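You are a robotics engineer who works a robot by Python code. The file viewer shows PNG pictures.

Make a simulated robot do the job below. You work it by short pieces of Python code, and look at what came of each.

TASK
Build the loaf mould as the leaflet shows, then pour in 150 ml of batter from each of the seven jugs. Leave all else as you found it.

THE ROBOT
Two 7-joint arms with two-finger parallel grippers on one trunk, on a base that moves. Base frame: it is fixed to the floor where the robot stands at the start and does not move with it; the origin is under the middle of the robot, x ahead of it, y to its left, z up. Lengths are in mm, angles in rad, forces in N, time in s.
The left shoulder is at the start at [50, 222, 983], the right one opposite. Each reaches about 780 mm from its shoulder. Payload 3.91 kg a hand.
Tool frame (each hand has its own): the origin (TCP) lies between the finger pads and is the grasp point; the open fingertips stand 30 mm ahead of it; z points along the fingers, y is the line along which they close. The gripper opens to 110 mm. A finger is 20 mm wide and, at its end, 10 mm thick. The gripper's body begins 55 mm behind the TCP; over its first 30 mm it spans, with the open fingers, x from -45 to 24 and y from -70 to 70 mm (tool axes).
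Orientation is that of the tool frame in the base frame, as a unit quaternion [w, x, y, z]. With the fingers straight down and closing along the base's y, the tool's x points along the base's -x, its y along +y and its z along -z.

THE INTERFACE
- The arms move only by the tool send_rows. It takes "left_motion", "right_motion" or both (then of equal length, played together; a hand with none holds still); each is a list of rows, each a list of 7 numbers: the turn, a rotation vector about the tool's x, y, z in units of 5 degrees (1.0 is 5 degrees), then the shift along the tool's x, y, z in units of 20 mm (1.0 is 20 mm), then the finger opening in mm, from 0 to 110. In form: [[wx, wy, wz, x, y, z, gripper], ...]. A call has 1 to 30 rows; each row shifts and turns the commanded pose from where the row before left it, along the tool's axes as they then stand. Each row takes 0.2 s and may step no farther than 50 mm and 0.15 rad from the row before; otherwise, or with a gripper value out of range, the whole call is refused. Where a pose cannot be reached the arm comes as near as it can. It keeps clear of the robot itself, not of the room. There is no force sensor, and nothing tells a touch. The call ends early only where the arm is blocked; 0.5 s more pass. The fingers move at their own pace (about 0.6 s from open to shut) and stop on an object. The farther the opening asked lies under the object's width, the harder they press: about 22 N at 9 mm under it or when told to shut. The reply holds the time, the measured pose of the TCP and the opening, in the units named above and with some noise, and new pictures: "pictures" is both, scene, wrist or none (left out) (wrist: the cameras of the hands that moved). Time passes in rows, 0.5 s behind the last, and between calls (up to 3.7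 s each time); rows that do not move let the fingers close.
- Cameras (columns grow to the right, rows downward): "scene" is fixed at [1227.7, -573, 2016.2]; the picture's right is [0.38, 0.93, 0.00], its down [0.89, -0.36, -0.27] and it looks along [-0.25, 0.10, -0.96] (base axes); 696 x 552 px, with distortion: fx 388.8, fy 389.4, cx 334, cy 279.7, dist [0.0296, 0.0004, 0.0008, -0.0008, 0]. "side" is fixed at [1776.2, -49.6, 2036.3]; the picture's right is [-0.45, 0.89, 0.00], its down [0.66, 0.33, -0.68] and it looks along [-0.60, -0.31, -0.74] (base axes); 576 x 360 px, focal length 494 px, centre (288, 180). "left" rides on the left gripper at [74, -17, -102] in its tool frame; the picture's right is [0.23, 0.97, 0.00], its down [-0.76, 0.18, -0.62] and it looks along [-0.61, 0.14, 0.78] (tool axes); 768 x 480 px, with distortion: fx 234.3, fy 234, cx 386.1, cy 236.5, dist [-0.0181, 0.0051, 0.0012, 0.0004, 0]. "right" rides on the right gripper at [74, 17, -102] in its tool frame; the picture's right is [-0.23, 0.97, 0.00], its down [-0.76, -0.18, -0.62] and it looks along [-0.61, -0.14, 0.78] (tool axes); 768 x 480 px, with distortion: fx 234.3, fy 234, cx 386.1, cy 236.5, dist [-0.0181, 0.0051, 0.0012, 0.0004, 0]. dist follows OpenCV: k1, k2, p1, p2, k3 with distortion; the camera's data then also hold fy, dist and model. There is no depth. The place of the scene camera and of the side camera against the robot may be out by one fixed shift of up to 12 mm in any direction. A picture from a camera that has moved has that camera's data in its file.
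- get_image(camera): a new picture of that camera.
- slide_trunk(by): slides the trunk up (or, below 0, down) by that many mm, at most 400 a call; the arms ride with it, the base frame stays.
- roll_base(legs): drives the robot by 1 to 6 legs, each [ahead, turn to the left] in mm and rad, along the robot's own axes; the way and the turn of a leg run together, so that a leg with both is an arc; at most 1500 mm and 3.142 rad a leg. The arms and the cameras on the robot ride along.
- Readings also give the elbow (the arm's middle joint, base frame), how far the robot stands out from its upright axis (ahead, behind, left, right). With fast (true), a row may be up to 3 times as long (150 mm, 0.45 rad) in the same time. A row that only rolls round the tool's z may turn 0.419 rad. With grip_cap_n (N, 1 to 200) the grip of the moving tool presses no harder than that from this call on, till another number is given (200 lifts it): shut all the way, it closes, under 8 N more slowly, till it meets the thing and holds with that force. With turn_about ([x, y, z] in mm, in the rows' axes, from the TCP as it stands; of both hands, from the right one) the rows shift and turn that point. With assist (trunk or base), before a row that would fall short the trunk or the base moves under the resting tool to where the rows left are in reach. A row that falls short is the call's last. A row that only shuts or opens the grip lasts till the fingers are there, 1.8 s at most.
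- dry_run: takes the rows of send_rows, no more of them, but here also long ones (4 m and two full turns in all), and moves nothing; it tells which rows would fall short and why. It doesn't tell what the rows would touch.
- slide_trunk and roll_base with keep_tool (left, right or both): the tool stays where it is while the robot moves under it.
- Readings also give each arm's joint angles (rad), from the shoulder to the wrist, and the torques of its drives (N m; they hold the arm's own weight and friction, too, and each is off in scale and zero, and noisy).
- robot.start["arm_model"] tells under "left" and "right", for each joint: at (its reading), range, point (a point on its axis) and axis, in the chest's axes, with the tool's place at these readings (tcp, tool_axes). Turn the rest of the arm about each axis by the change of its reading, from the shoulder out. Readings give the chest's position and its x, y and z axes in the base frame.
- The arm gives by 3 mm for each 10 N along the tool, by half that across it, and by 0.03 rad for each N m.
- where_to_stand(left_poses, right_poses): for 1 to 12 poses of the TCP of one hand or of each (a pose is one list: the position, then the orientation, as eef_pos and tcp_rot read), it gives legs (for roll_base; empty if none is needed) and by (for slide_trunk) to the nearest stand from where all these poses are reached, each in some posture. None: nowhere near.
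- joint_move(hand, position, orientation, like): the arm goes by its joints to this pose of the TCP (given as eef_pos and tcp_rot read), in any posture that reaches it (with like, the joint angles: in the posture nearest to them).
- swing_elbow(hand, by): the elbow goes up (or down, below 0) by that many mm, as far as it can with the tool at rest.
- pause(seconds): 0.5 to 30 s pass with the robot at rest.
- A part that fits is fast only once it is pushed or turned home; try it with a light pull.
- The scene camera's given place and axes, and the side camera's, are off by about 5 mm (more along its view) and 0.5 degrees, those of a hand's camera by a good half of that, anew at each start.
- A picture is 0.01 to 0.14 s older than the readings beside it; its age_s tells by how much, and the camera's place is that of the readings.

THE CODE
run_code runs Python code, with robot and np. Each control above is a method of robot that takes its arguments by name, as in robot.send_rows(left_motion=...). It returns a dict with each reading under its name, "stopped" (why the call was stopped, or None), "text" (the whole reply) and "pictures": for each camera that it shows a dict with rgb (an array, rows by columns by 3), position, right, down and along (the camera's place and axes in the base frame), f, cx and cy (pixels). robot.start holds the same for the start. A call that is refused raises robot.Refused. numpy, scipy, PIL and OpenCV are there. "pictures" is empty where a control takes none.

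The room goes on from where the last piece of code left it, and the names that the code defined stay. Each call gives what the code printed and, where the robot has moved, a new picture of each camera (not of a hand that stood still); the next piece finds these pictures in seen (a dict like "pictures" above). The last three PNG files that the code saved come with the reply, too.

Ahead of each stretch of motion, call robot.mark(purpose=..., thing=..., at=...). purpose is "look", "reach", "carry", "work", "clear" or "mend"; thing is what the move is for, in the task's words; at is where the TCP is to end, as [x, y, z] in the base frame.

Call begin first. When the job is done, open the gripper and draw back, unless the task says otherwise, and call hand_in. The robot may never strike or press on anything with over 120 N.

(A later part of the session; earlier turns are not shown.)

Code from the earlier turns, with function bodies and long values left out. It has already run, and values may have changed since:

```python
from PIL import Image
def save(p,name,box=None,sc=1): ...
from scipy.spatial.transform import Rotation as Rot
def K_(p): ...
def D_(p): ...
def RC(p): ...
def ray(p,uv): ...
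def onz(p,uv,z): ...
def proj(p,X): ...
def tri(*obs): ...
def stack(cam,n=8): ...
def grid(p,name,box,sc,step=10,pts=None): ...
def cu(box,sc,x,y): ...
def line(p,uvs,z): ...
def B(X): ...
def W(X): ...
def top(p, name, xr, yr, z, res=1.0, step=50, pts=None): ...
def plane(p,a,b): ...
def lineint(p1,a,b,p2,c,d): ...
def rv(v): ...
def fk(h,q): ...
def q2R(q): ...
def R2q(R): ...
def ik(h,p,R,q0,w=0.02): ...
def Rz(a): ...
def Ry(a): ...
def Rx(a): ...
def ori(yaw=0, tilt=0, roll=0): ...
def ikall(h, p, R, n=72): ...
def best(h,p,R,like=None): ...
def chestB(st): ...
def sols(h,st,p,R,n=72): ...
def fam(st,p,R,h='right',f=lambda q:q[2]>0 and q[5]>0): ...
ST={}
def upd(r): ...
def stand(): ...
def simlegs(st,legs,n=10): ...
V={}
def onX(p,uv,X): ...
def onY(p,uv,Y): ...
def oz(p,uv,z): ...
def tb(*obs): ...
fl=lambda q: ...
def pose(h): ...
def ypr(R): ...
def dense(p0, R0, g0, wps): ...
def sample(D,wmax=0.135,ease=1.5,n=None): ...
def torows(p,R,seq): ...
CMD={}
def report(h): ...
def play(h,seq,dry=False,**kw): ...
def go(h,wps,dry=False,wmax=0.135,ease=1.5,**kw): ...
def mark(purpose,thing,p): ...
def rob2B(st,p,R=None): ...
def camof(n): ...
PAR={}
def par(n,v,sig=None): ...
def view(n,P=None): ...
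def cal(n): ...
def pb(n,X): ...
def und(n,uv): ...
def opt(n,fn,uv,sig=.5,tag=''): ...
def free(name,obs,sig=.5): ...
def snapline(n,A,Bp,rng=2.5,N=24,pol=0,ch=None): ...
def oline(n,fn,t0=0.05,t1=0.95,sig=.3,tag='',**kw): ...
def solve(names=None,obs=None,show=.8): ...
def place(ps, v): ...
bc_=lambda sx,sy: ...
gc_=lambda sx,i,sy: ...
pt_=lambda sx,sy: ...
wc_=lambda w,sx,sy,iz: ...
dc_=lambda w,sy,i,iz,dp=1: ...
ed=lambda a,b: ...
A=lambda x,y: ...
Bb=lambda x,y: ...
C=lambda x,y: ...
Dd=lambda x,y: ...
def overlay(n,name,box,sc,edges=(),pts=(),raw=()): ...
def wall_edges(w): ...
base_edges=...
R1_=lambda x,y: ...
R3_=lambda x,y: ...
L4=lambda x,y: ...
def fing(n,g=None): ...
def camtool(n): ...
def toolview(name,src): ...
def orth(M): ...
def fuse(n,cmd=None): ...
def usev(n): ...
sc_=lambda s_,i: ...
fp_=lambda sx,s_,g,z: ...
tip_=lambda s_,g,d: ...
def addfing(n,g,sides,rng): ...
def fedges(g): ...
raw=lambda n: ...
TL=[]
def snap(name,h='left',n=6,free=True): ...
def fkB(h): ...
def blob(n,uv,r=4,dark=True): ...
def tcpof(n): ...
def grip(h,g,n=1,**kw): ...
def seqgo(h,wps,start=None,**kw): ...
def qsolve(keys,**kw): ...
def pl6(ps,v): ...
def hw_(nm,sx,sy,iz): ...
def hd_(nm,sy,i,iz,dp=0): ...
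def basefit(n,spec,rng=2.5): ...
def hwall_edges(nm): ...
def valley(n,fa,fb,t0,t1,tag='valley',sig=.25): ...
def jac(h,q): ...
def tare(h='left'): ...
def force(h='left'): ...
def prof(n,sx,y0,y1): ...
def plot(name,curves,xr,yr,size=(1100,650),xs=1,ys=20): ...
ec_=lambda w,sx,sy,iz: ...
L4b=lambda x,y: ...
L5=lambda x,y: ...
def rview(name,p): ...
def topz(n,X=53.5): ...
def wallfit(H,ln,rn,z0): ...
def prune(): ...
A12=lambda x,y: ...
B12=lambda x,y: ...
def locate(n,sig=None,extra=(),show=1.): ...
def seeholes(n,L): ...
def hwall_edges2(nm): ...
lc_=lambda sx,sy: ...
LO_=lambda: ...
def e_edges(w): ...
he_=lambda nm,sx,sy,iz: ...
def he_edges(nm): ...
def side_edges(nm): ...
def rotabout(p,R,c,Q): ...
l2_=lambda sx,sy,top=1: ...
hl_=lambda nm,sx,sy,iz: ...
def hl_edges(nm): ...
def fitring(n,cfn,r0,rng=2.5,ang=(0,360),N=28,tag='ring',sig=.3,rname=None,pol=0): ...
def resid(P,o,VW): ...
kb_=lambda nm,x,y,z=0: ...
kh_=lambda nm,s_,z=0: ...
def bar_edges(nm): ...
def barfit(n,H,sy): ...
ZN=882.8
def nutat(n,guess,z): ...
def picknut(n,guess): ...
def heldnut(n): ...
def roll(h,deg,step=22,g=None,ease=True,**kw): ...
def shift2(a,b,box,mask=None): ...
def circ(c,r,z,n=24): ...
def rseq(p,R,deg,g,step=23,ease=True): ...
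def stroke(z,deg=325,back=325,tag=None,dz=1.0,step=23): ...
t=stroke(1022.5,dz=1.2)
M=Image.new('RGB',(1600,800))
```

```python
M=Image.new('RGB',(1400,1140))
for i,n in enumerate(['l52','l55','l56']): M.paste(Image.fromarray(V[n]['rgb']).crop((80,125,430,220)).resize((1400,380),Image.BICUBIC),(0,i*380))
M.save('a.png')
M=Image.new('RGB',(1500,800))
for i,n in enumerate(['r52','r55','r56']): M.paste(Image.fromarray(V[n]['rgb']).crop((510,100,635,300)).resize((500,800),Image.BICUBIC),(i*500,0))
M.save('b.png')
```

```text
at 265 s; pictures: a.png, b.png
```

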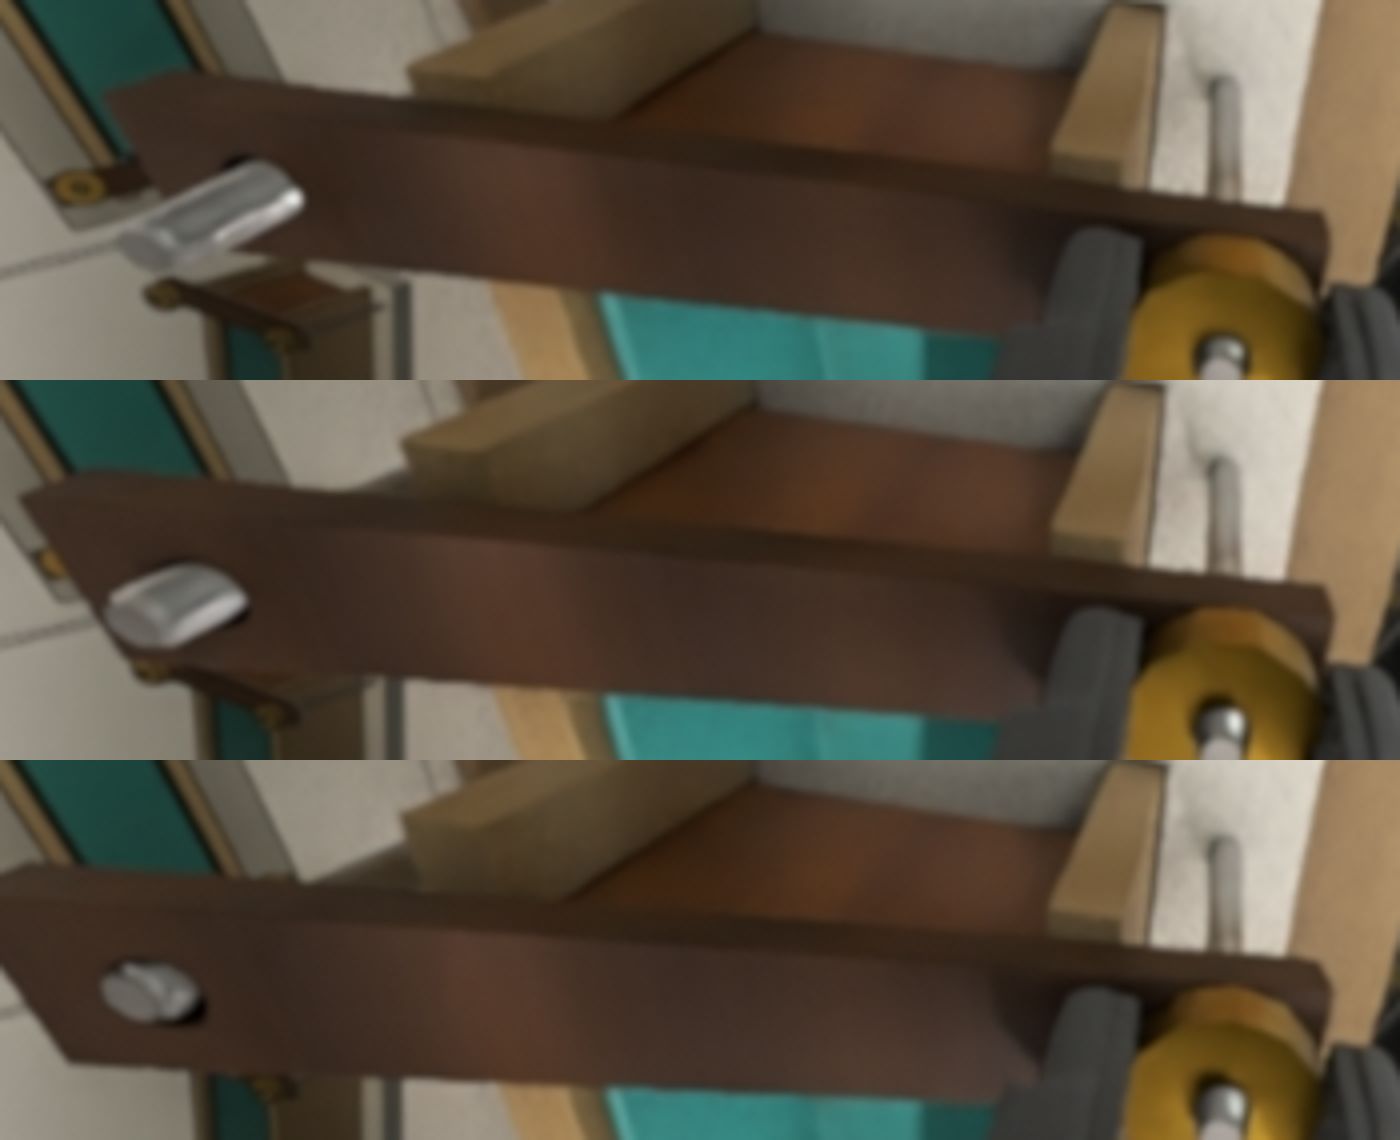

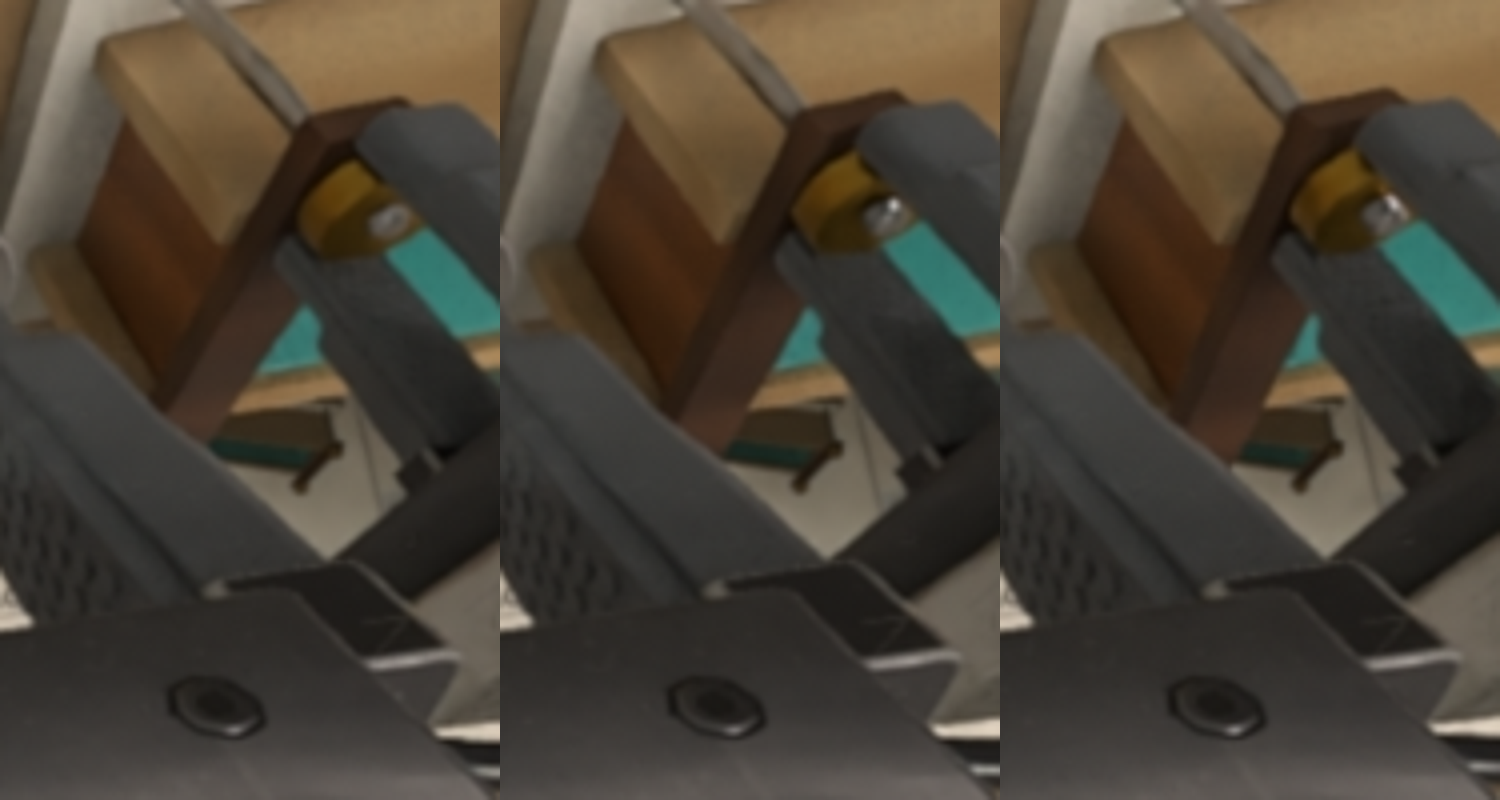

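```python
box=(80,125);
# far-end corner of the bar's top (image-upper one) and hole in three views
for n,(x,y) in dict(l52=(105,97),l55=(20,497-380)).items():
    uv=cu(box,4,x,y);o,R=view(n);d=R@np.r_[und(n,uv)[0],1];print(n,(o+d*(-154.4-o[1])/d[1]).round(1),(o+d*(86.2-o[0])/d[0]).round(1))
M=Image.new('RGB',(1500,1000))
for i,n in enumerate(['l52','l55','l56']):
    zz=[(np.array([70.39,-142.36,z]),np.array([70.39,-140.36,z])) for z in (985,990,995,1000,1005,1008)]
    overlay(n,'t.png',(60,130,185,225),8,edges=[(np.array([70.39-4.7,-142.36,z]),np.array([70.39+4.7,-142.36,z])) for z in (989,996,1003,1008)]+[(np.array([86.2,-154.4,z]),np.array([86.2,-130.4,z])) for z in (989,996,1003)])
    M.paste(Image.open('t.png').resize((750,570)).crop((0,0,750,500)),((i%2)*750,(i//2)*500))
M.save('a.png')
M=Image.new('RGB',(1500,600))
for i,n in enumerate(['l51','l53','l54']): M.paste(Image.fromarray(V[n]['rgb']).crop((190,190,290,310)).resize((500,600),Image.BICUBIC),(i*500,0))
M.save('b.png')
```

```text
l52 [  85.1 -154.4  990.6] [  86.2 -153.9  989.6]
l55 [  84.5 -154.4 1000.8] [  86.2 -153.7  999.5]
at 265 s; pictures: t.png, a.png, b.png
```

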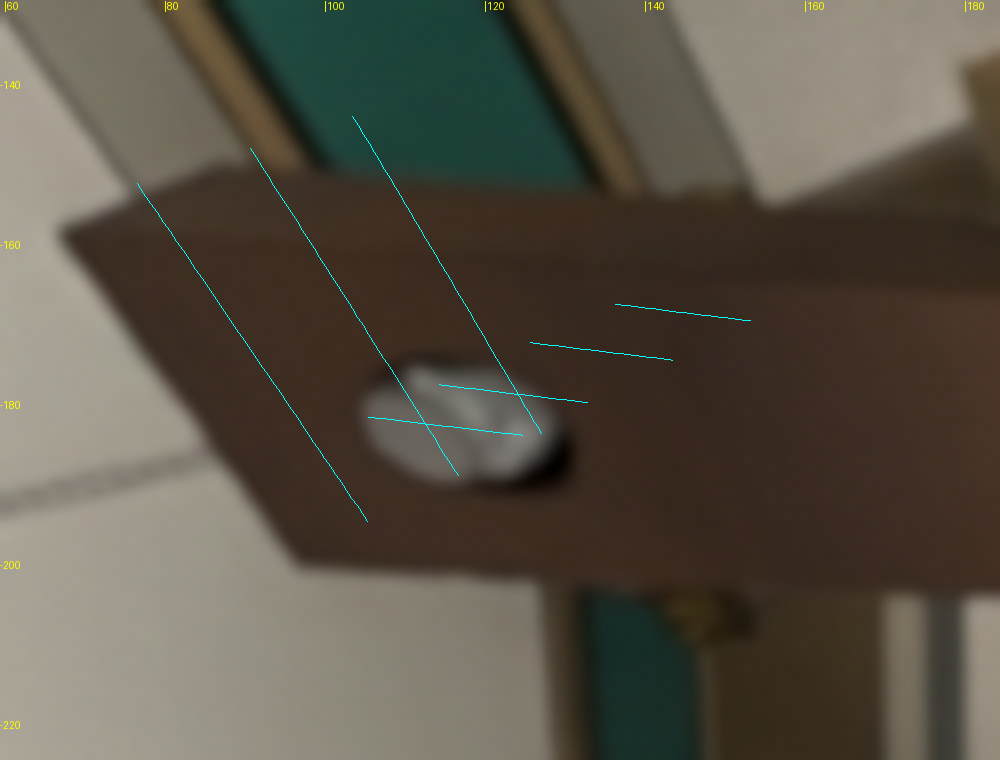

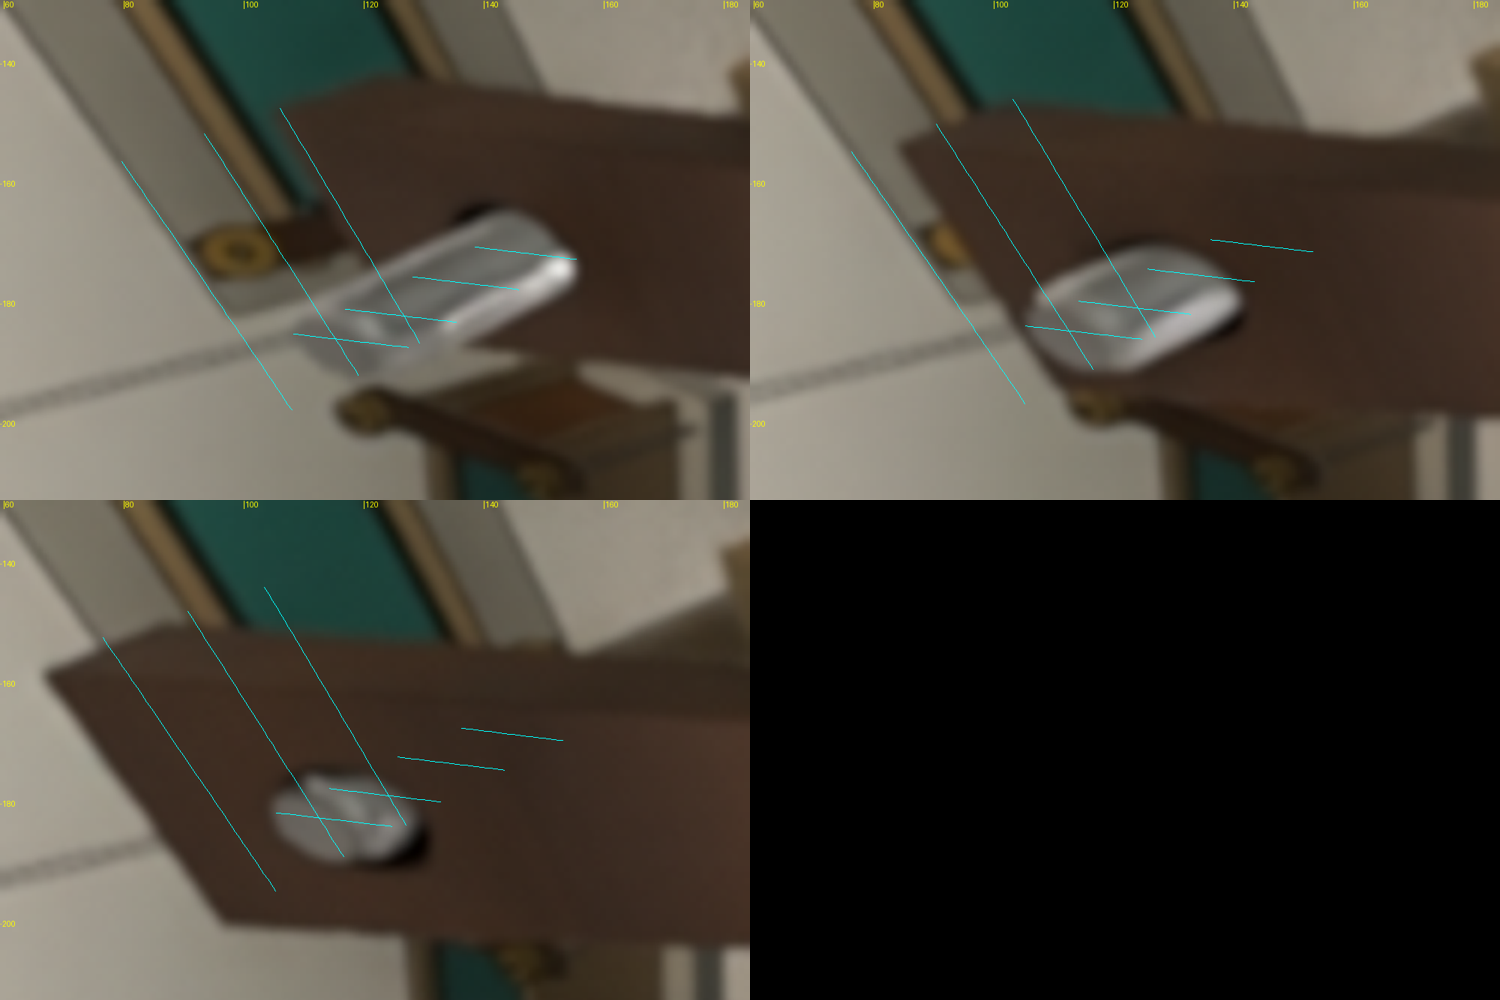

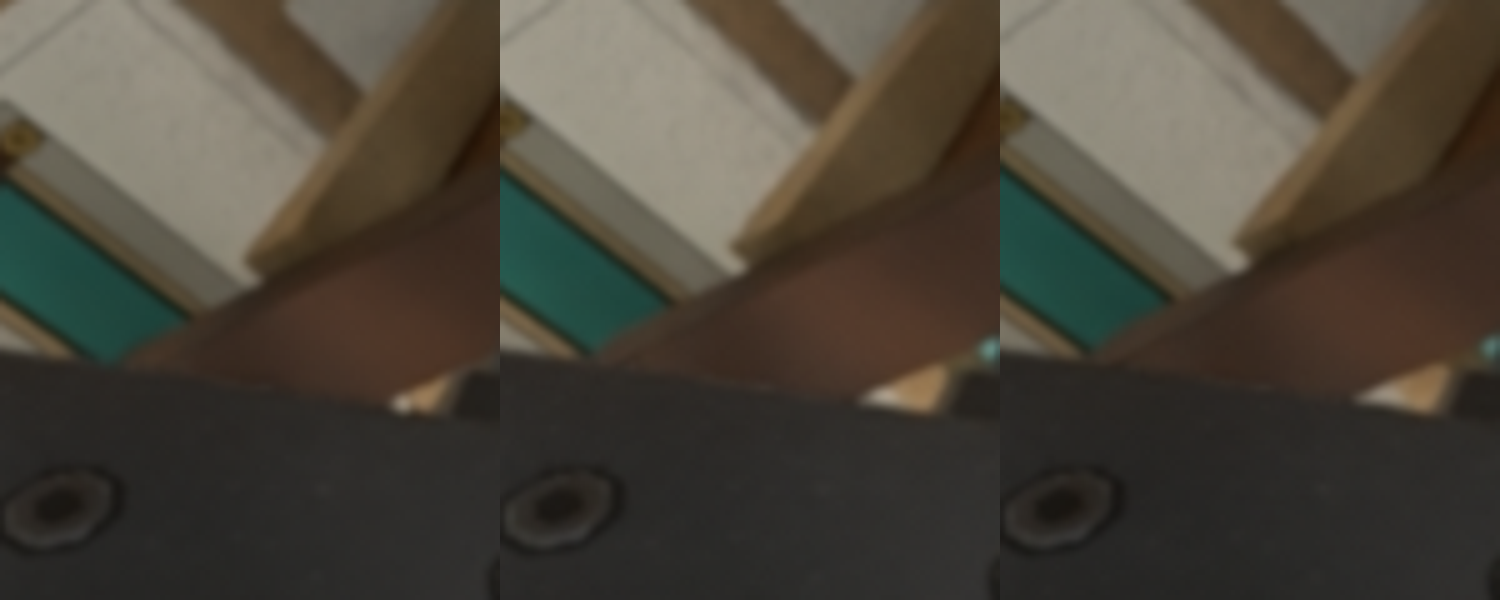

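```python
mark('mend','nut',[-71.6,-142.5,1023.5])
p,R=CMD['left'];p1=p+[0,0,1.0];R1=R@Rz(-7)
s=[(p1,R1,0)]+rseq(p1,R1,-318,0);R=s[-1][1]
s+=[(p1,R,42)]+rseq(p1,R,325,42)
play('left',s);tare()
snap('l57','left',4);
overlay('l57','a.png',(60,130,430,260),4,edges=[(np.array([86.2,-154.4,z]),np.array([86.2,-130.4,z])) for z in (989,996,1003)])
```

```text
left pos [ -73.4 -141.9 1023.4] ypr [84.92 -0.03 -0.11] grip 42.3 q [1.56, 0.18, -1.52, 1.62, 1.56, -1.62, -2.84] trq [16.49, -0.23, 7.12, 0.74, -0.06, 0.07, -0.09]
   err [-0.99  0.16  1.1 ] roterr [ 0.02 -0.11 -0.08] chest [-410.7   82.7 1202.5]
l57 read-cmd [-0.99  0.16  1.1 ] cam-cmd [ 1.83 -0.3   1.2 ] rot [ 0.01 -0.1  -0.08]
at 273 s; pictures: scene, left, side, a.png
```

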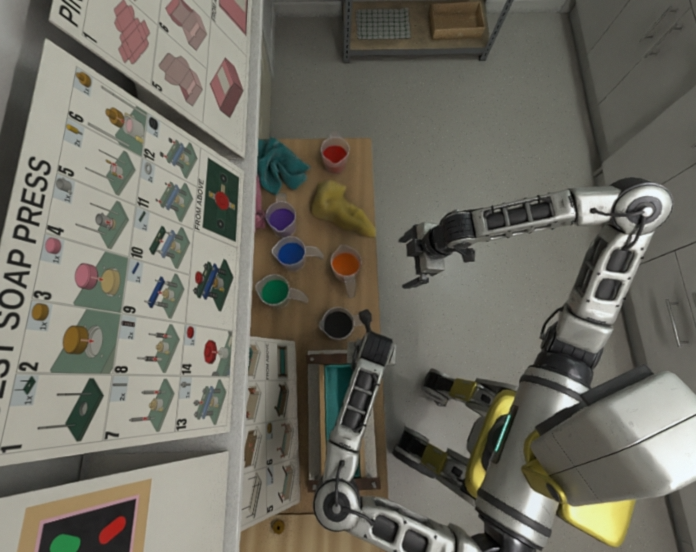

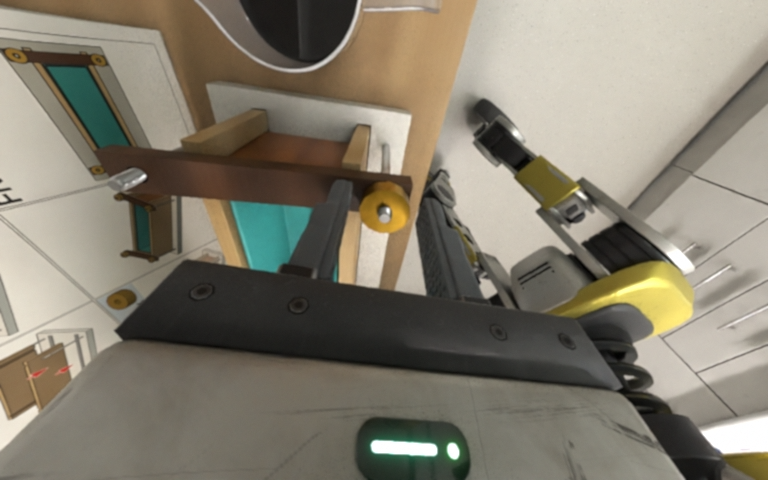

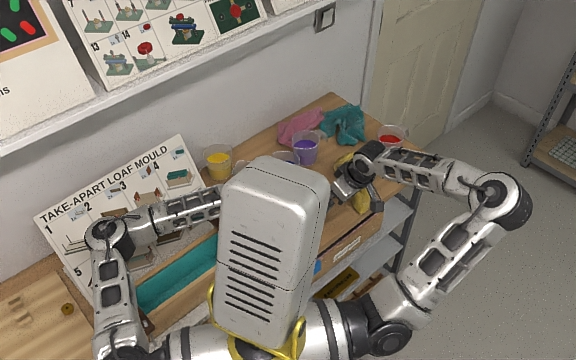

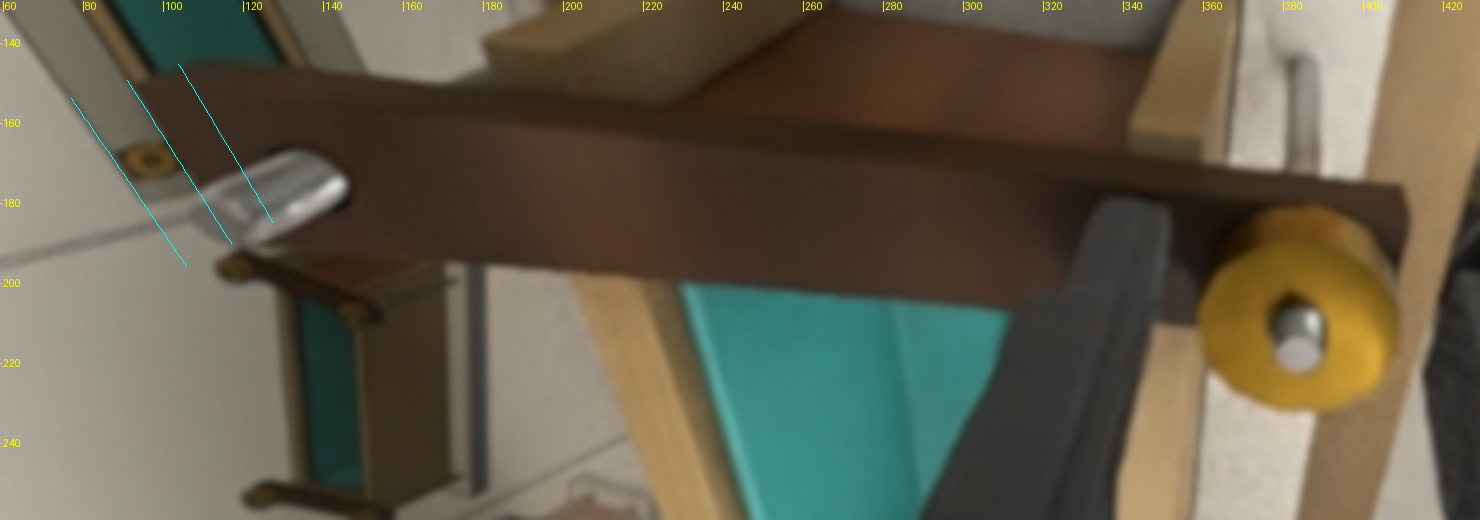

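```python
p,R=CMD['left'];p1=p+[0,0,.5];R1=R@Rz(-7)
s=[(p,R,0),(p1,R1,0)]+rseq(p1,R1,-153,0);R=s[-1][1]
s+=[(p1,R,44)]
play('left',s)
snap('l58','left',4);snap('r58','right',4,free=False)
M=Image.new('RGB',(1500,800))
for i,n in enumerate(['r53','r55','r58']): M.paste(Image.fromarray(V[n]['rgb']).crop((510,100,635,300)).resize((500,800),Image.BICUBIC),(i*500,0))
M.save('b.png')
print('far part',shift2('r53','r58',(548,188,568,200)),shift2('r53','r55',(548,188,568,200)),'near',shift2('r53','r58',(578,122,596,138)),'wall',shift2('r53','r58',(528,104,545,120)))
```

```text
left pos [ -73.1 -142.1 1024.1] ypr [-114.82   -0.04   -0.11] grip 44.1 q [1.56, 0.18, -1.52, 1.62, 1.56, -1.62, -0.05] trq [16.93, -0.28, 6.56, 0.67, 0.05, 0.0, -0.11]
   err [-0.7  -0.05  1.3 ] roterr [0.   0.11 0.18] chest [-410.7   81.8 1201.5]
l58 read-cmd [-0.7  -0.05  1.3 ] cam-cmd [ 0.52 -1.96  2.02] rot [-0.04  0.08  0.19]
far part (array([ 0.26, -0.33]), np.float64(0.025)) (array([1.67, 2.55]), np.float64(0.047)) near (array([-0.04, -0.34]), np.float64(0.017)) wall (array([ 0.17, -0.16]), np.float64(0.002))
at 276 s; pictures: scene, left, side, b.png
```

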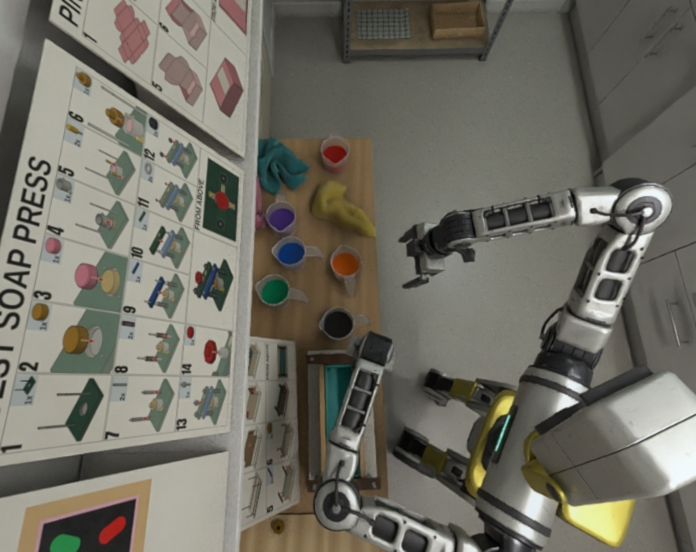

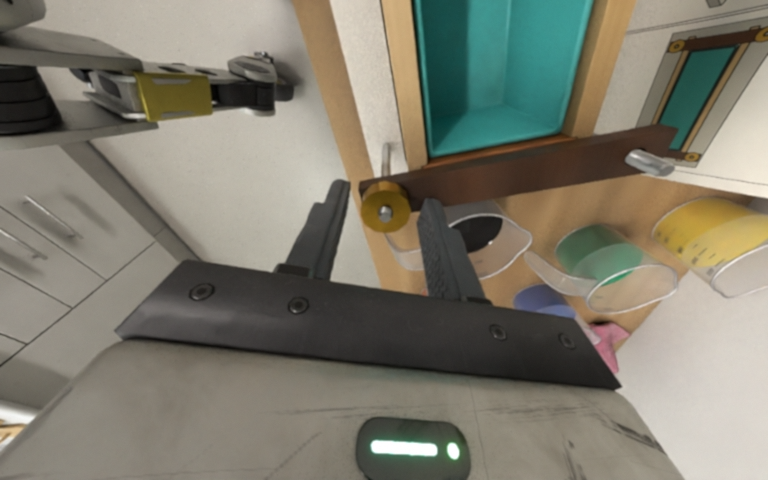

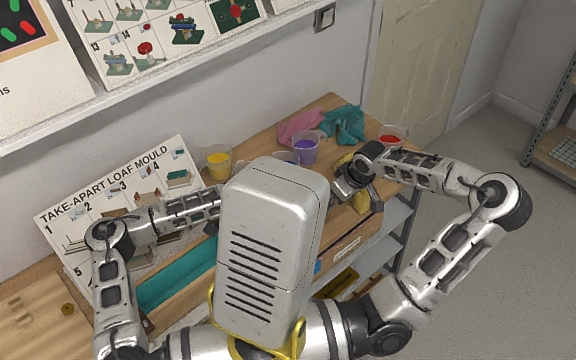

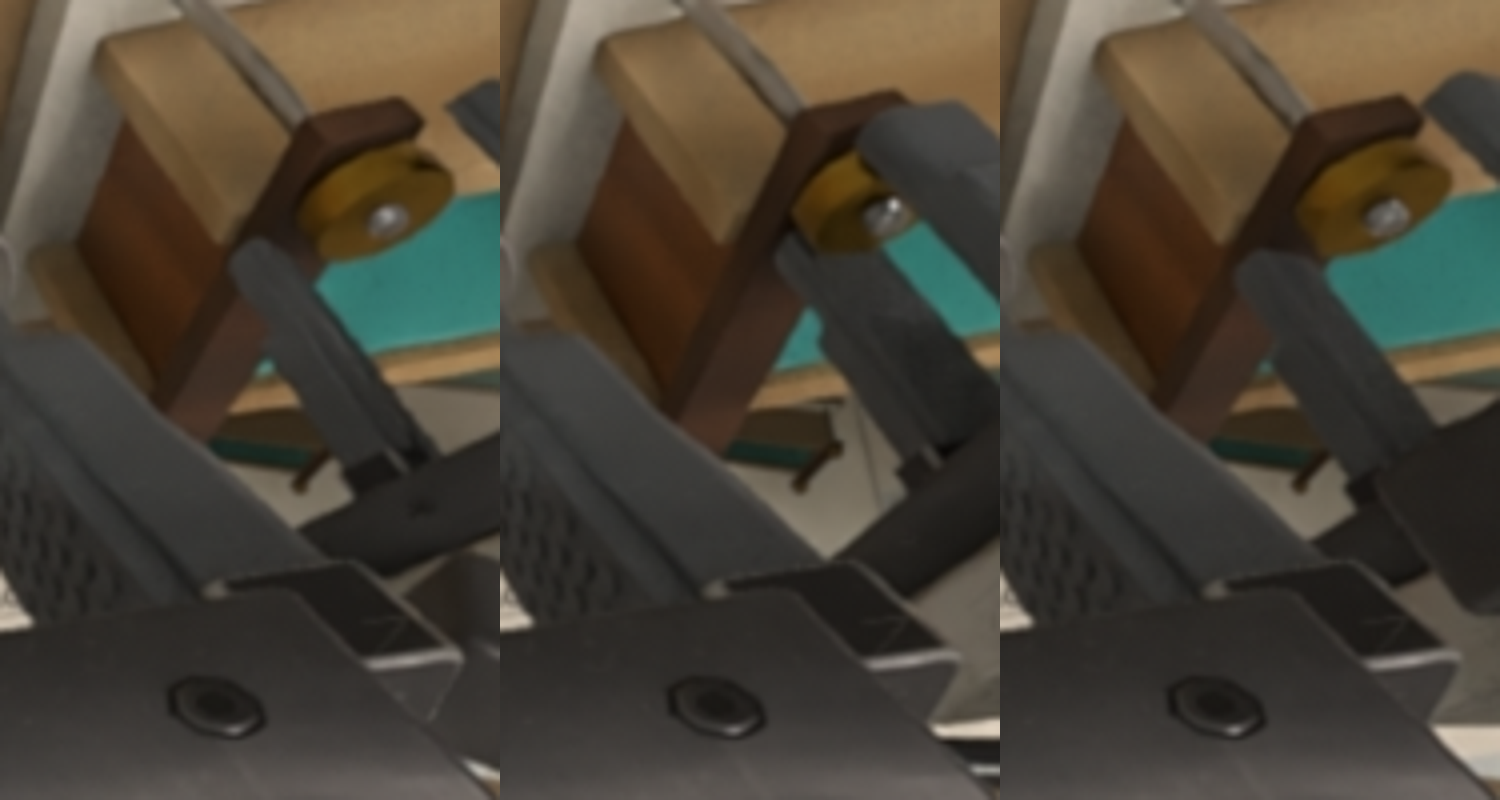

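```python
top(cal('l41'),'a.png',(-130,360),(200,720),870,res=.6)
top(cal('l42'),'b.png',(-130,360),(200,720),870,res=.6)
st=stand();print(st)
for nm,p,y in[('C',(112.7,632.3,900),78),('D',(-15.5,599.4,900),78),('fb',(70.4,-142.4,1024),78),('nb',(70,153.4,1024),85),('nf',(-72,153.2,1024),0)]:
    print(nm,fam(st,p,ori(y),'left',fl))
```

```text
[-409.98   80.7   -30.03 1201.5 ]
C ([1.03, 1.7, -1.7, 0.91, 2.08, -1.11, 0.96], [-122.0, 515.0, 1209.0], np.float64(0.79))
D ([0.58, 2.09, -1.68, 1.58, 2.29, -0.66, 0.99], [-184.0, 517.0, 1309.0], np.float64(0.48))
fb ([1.99, 0.08, -2.28, 1.18, 2.26, -1.19, 2.69], [-10.0, 118.0, 1310.0], np.float64(0.29))
nb ([2.17, 1.17, -2.23, 2.05, 1.73, -1.38, 2.79], [-22.0, 422.0, 1265.0], np.float64(0.21))
nf None
at 276 s; pictures: a.png, b.png
```

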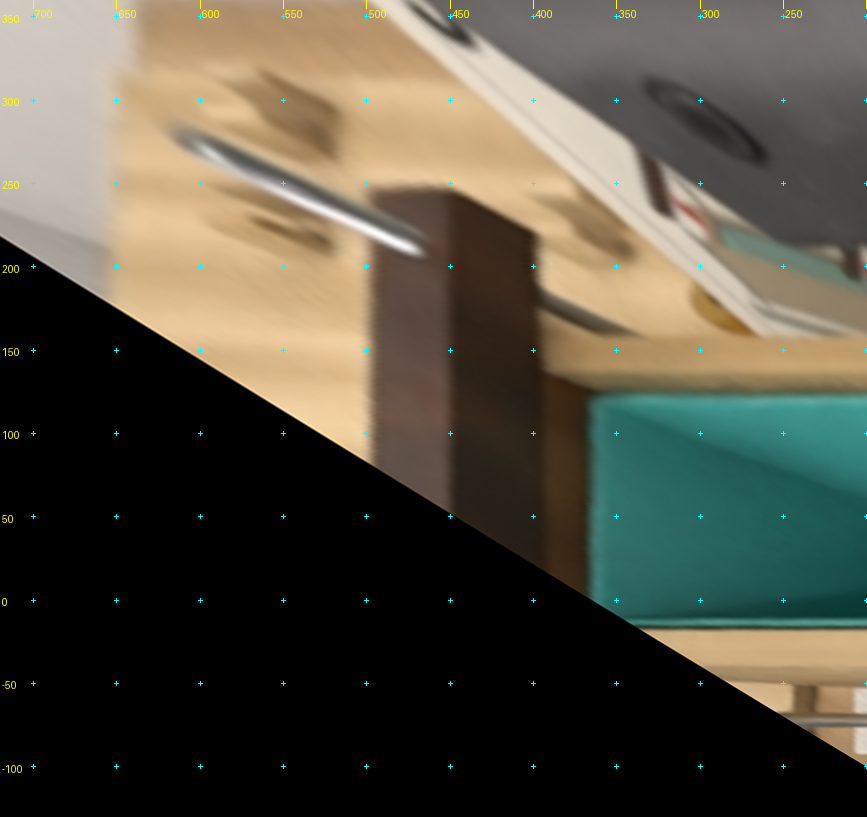

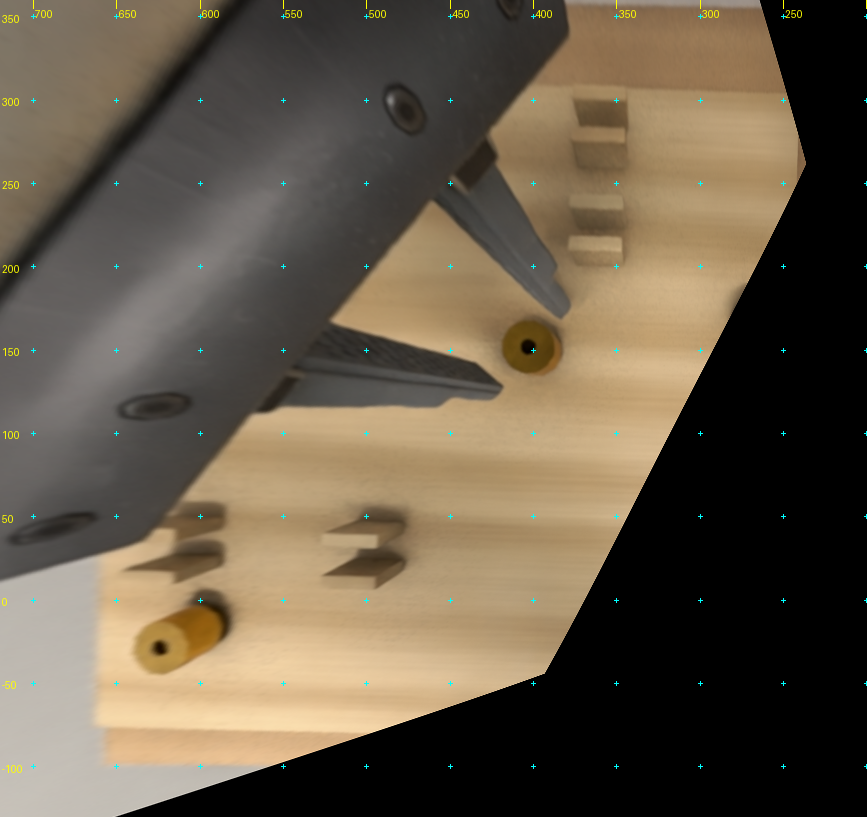

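```python
p,R=CMD['left'];tg=np.array([112.7,632.3,922.])-[.5,-.8,0]
mark('reach','nut',[112.7,632.3,900])
wp=[(np.r_[p[:2],1066],R,44,22,22),((20,240,1066),ori(-35),44,44,90),(tg+[0,0,45],ori(0),44,44,30),(tg,ori(0),44,18)]
go('left',wp,dry=True)
go('left',wp,wmax=.145)
snap('l59');c=nutat('l59',PAR['nutC'],ZN);print(ZN)
overlay('l59','a.png',(300,120,470,260),6,edges=circ(c,4,ZN)+circ(c,14.4,ZN))
```

```text
25 rows every row is in reach
left pos [108.2 633.4 921. ] ypr [ 0.35  0.04 -0.25] grip 44.1 q [1.5, 1.76, -1.91, 0.96, 1.83, -1.25, -0.33] trq [1.58, 0.77, 5.21, -1.49, 0.02, -0.04, -0.09]
   err [-4.03  0.34 -1.  ] roterr [-0.25  0.04  0.35] chest [-411.6   81.1 1201.6]
l59 read-cmd [-4.03  0.34 -1.  ] cam-cmd [-2.42  0.51  1.25] rot [-0.18 -0.01  0.34]
nut [113.71 632.36 882.8 ] hole r [4.]
882.8
at 281 s; pictures: scene, left, side, a.png
```

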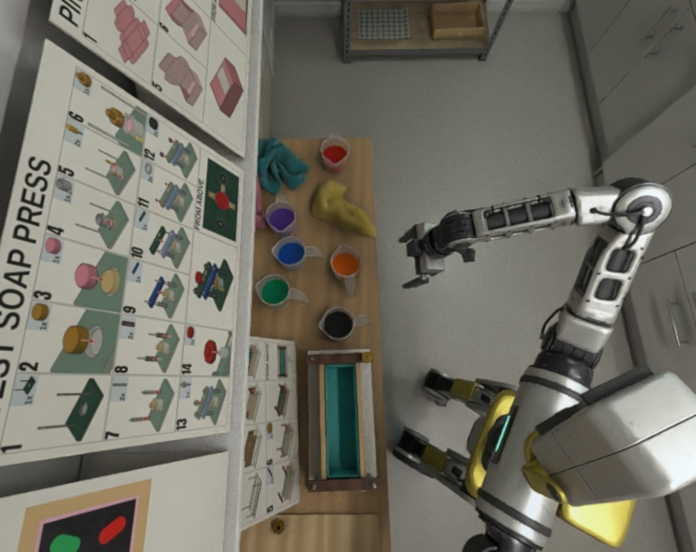

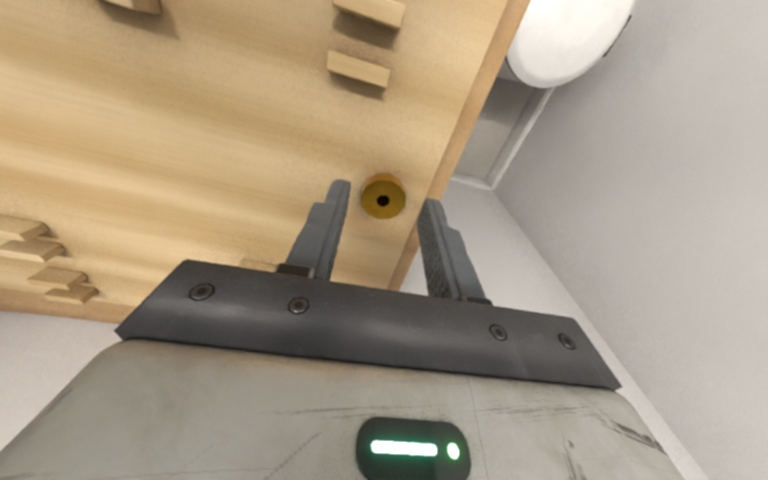

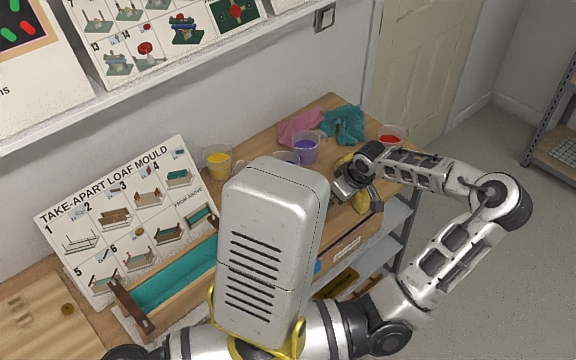

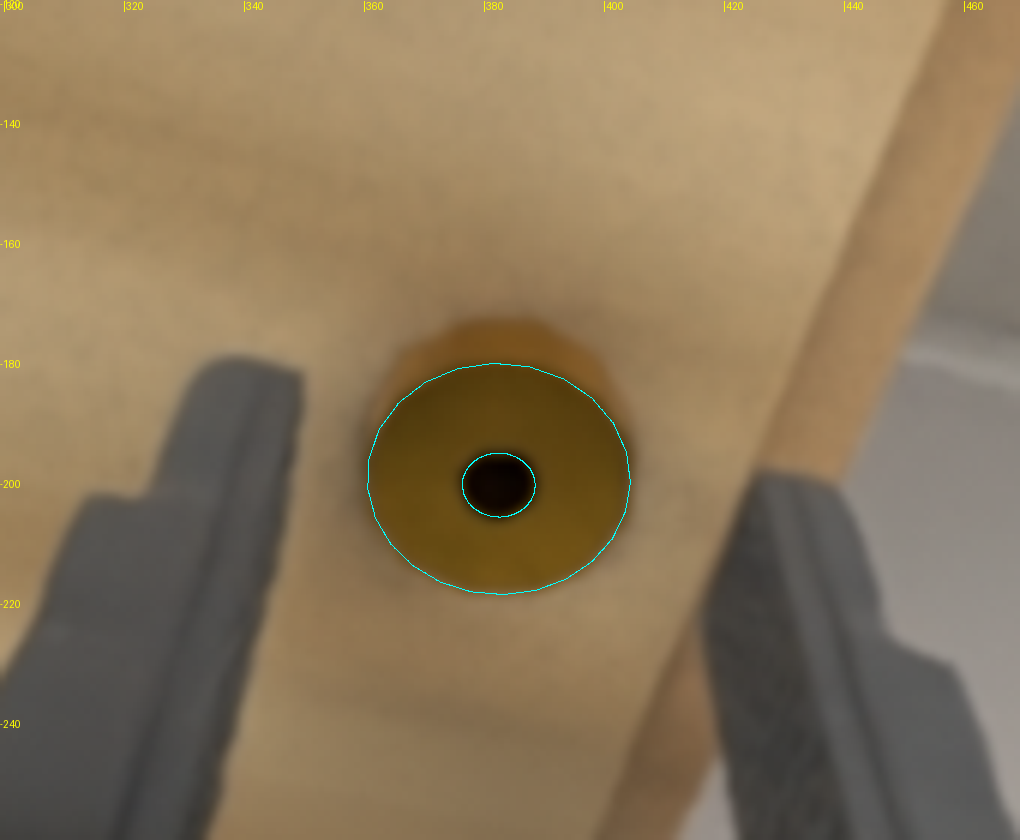

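```python
picknut('l59',PAR['nutC'])
snap('l60');HN=heldnut('l60')
print(tcpof('l59'),len(TL))
for h,c_,a,b in TL[-25:]:
    print(h,c_[0].round(0),((a[0]+b[0])/2-c_[0]).round(1),np.degrees(Rot.from_matrix(orth(a[1]+b[1])@c_[1].T).as_rotvec()).round(2))
```

```text
nut [113.71 632.36 882.8 ] hole r [4.]
shift [  3.66  -1.02 -22.  ]
left pos [114.9 632.8 899.8] ypr [ 0.35 -0.03 -0.16] grip 27.1 q [1.48, 1.7, -2.02, 0.89, 1.94, -1.17, -0.36] trq [2.18, 1.02, 4.45, -1.81, 0.0, 0.0, -0.03]
   err [-0.92  0.68 -0.2 ] roterr [-0.16 -0.03  0.35] chest [-411.6   81.1 1201.6]
   hand pushes with N [ 1.9  2.5 -2.6] Nm [-0.44  0.32  0.06]
l60 read-cmd [-0.92  0.68 -0.2 ] cam-cmd [-0.97  0.06 -0.92] rot [-0.13  0.02  0.33]
held nut hole px [385.75 211.88] in tool [ 1.59  0.03 17.6 ]
(array([110.05, 633.38, 922.08]), array([[-1., -0.,  0.],
       [-0.,  1., -0.],
       [-0., -0., -1.]])) 30
left [280. 448. 959.] [-0.7 -0.1 -1. ] [-0.19  0.06 -0.01]
left [-49.   6. 978.] [ 0.2 -0.7  0.7] [-0.09  0.18  0.22]
left [ 32. 495. 999.] [-0.6  0.5  0.5] [-0.15  0.12 -0.08]
left [ 31. 496. 966.] [ 0.8 -0.5 20.2] [0.18 0.06 0.05]
left [ 31. 496. 993.] [0.1 1.1 1.5] [0.07 0.2  0.05]
left [  -1.  147. 1100.] [ 0.3  0.5 -0. ] [-0.29  0.15  0.04]
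left [ 35. 606. 965.] [0.4 0.2 1.3] [-0.26 -0.13 -0.05]
left [  -0. -136. 1080.] [ 0.7 -1.   0.9] [ 0.    0.01 -0.13]
left [-27. 409. 968.] [-1.2 -0.5 -0.6] [-0.03  0.04  0.01]
left [-27. 409. 990.] [ 0.5 -0.5 -0.5] [-0.04  0.13  0.09]
left [  -0.    6. 1082.] [ 0.5 -1.5 -0.5] [ 0.19  0.15 -0.18]
left [107. 306. 922.] [-0.1 -1.3  0.5] [ 0.11  0.2  -0.22]
left [107. 307. 900.] [ 1.  -0.8  0.6] [ 0.02  0.02 -0.04]
left [  -1.  154. 1043.] [ 0.4 -0.8  0.8] [-0.   -0.08 -0.16]
left [136. 517. 922.] [-0.1 -1.3 -0.3] [-0.07  0.09 -0.03]
left [136. 517. 900.] [ 0.4 -0.8  1. ] [ 0.    0.06 -0.08]
left [  -1. -142. 1044.] [ 0.7 -0.5  1.6] [-0.24  0.31  0.05]
left [149. 399. 922.] [ 0.5 -0.9  0.4] [-0.25 -0.02 -0.33]
left [149. 398. 900.] [ 0.6 -0.7  0.2] [-0.21  0.01 -0.01]
left [ -72. -142. 1044.] [ 0.4 -1.   0.1] [-0.09  0.18  0.03]
left [ -72. -142. 1024.] [ 1.3 -0.5  1. ] [ 0.11  0.25 -0.08]
left [ -72. -142. 1022.] [ 0.4 -0.1  1.1] [ 0.01 -0.1  -0.08]
left [ -72. -142. 1023.] [-0.1 -1.   1.7] [-0.04  0.08  0.19]
left [112. 633. 922.] [-3.2  0.4  0.1] [-0.18 -0.01  0.34]
left [116. 632. 900.] [-0.9  0.4 -0.6] [-0.13  0.02  0.33]
at 283 s; pictures: scene, left, side
```

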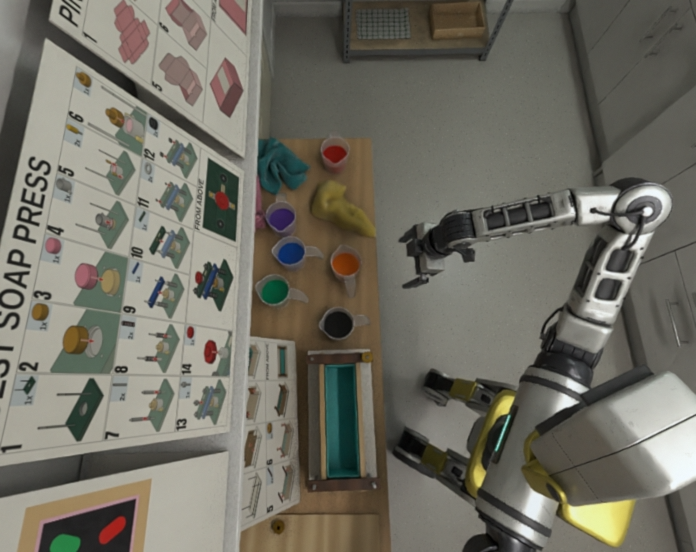

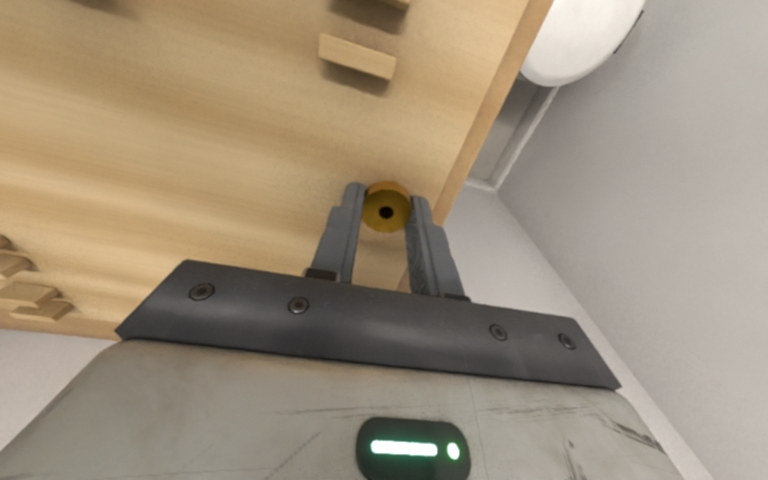

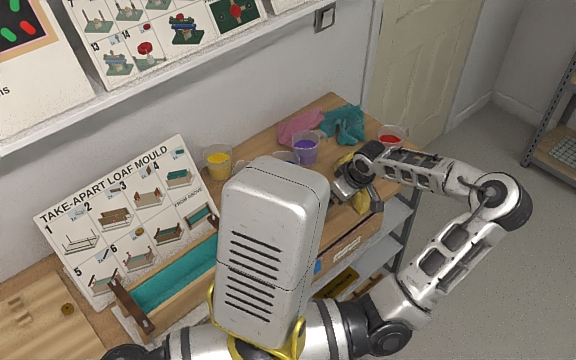

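```python
p,R=CMD['left'];q=np.array([70.39,-142.36,1008]);Rt=ori(72)
tg=np.r_[q[:2]-(Rt@np.r_[HN[:2],0])[:2]-[.5,-.8],1044.]
mark('carry','nut',[70.4,-142.4,1024])
wp=[(p+[0,0,40],R,0,22,25),((85,420,1066),ori(15),0,44,90),(tg+[0,0,22],Rt,0,44,18),(tg,Rt,0,10)]
go('left',wp,dry=True)
go('left',wp,ease=2);tare()
snap('l61')
overlay('l61','a.png',(200,40,600,290),3.5,edges=list(bar_edges('KF'))+list(base_edges if not callable(base_edges) else base_edges())+circ(q,3,1008)+circ(q,4,989))
```

```text
24 rows every row is in reach
left pos [  70.5 -139.1 1042.7] ypr [71.82  0.29  0.14] grip 27.1 q [1.59, 0.22, -1.5, 1.18, 1.56, -1.65, 2.73] trq [20.27, -0.18, 5.97, 0.54, -0.11, 0.1, -0.14]
   err [ 0.07  0.97 -1.3 ] roterr [-0.23  0.22 -0.18] chest [-409.4   81.1 1205.3]
l61 read-cmd [ 0.07  0.97 -1.3 ] cam-cmd [ 0.69 -0.33  0.94] rot [-0.21  0.18 -0.11]
at 288 s; pictures: scene, left, side, a.png
```

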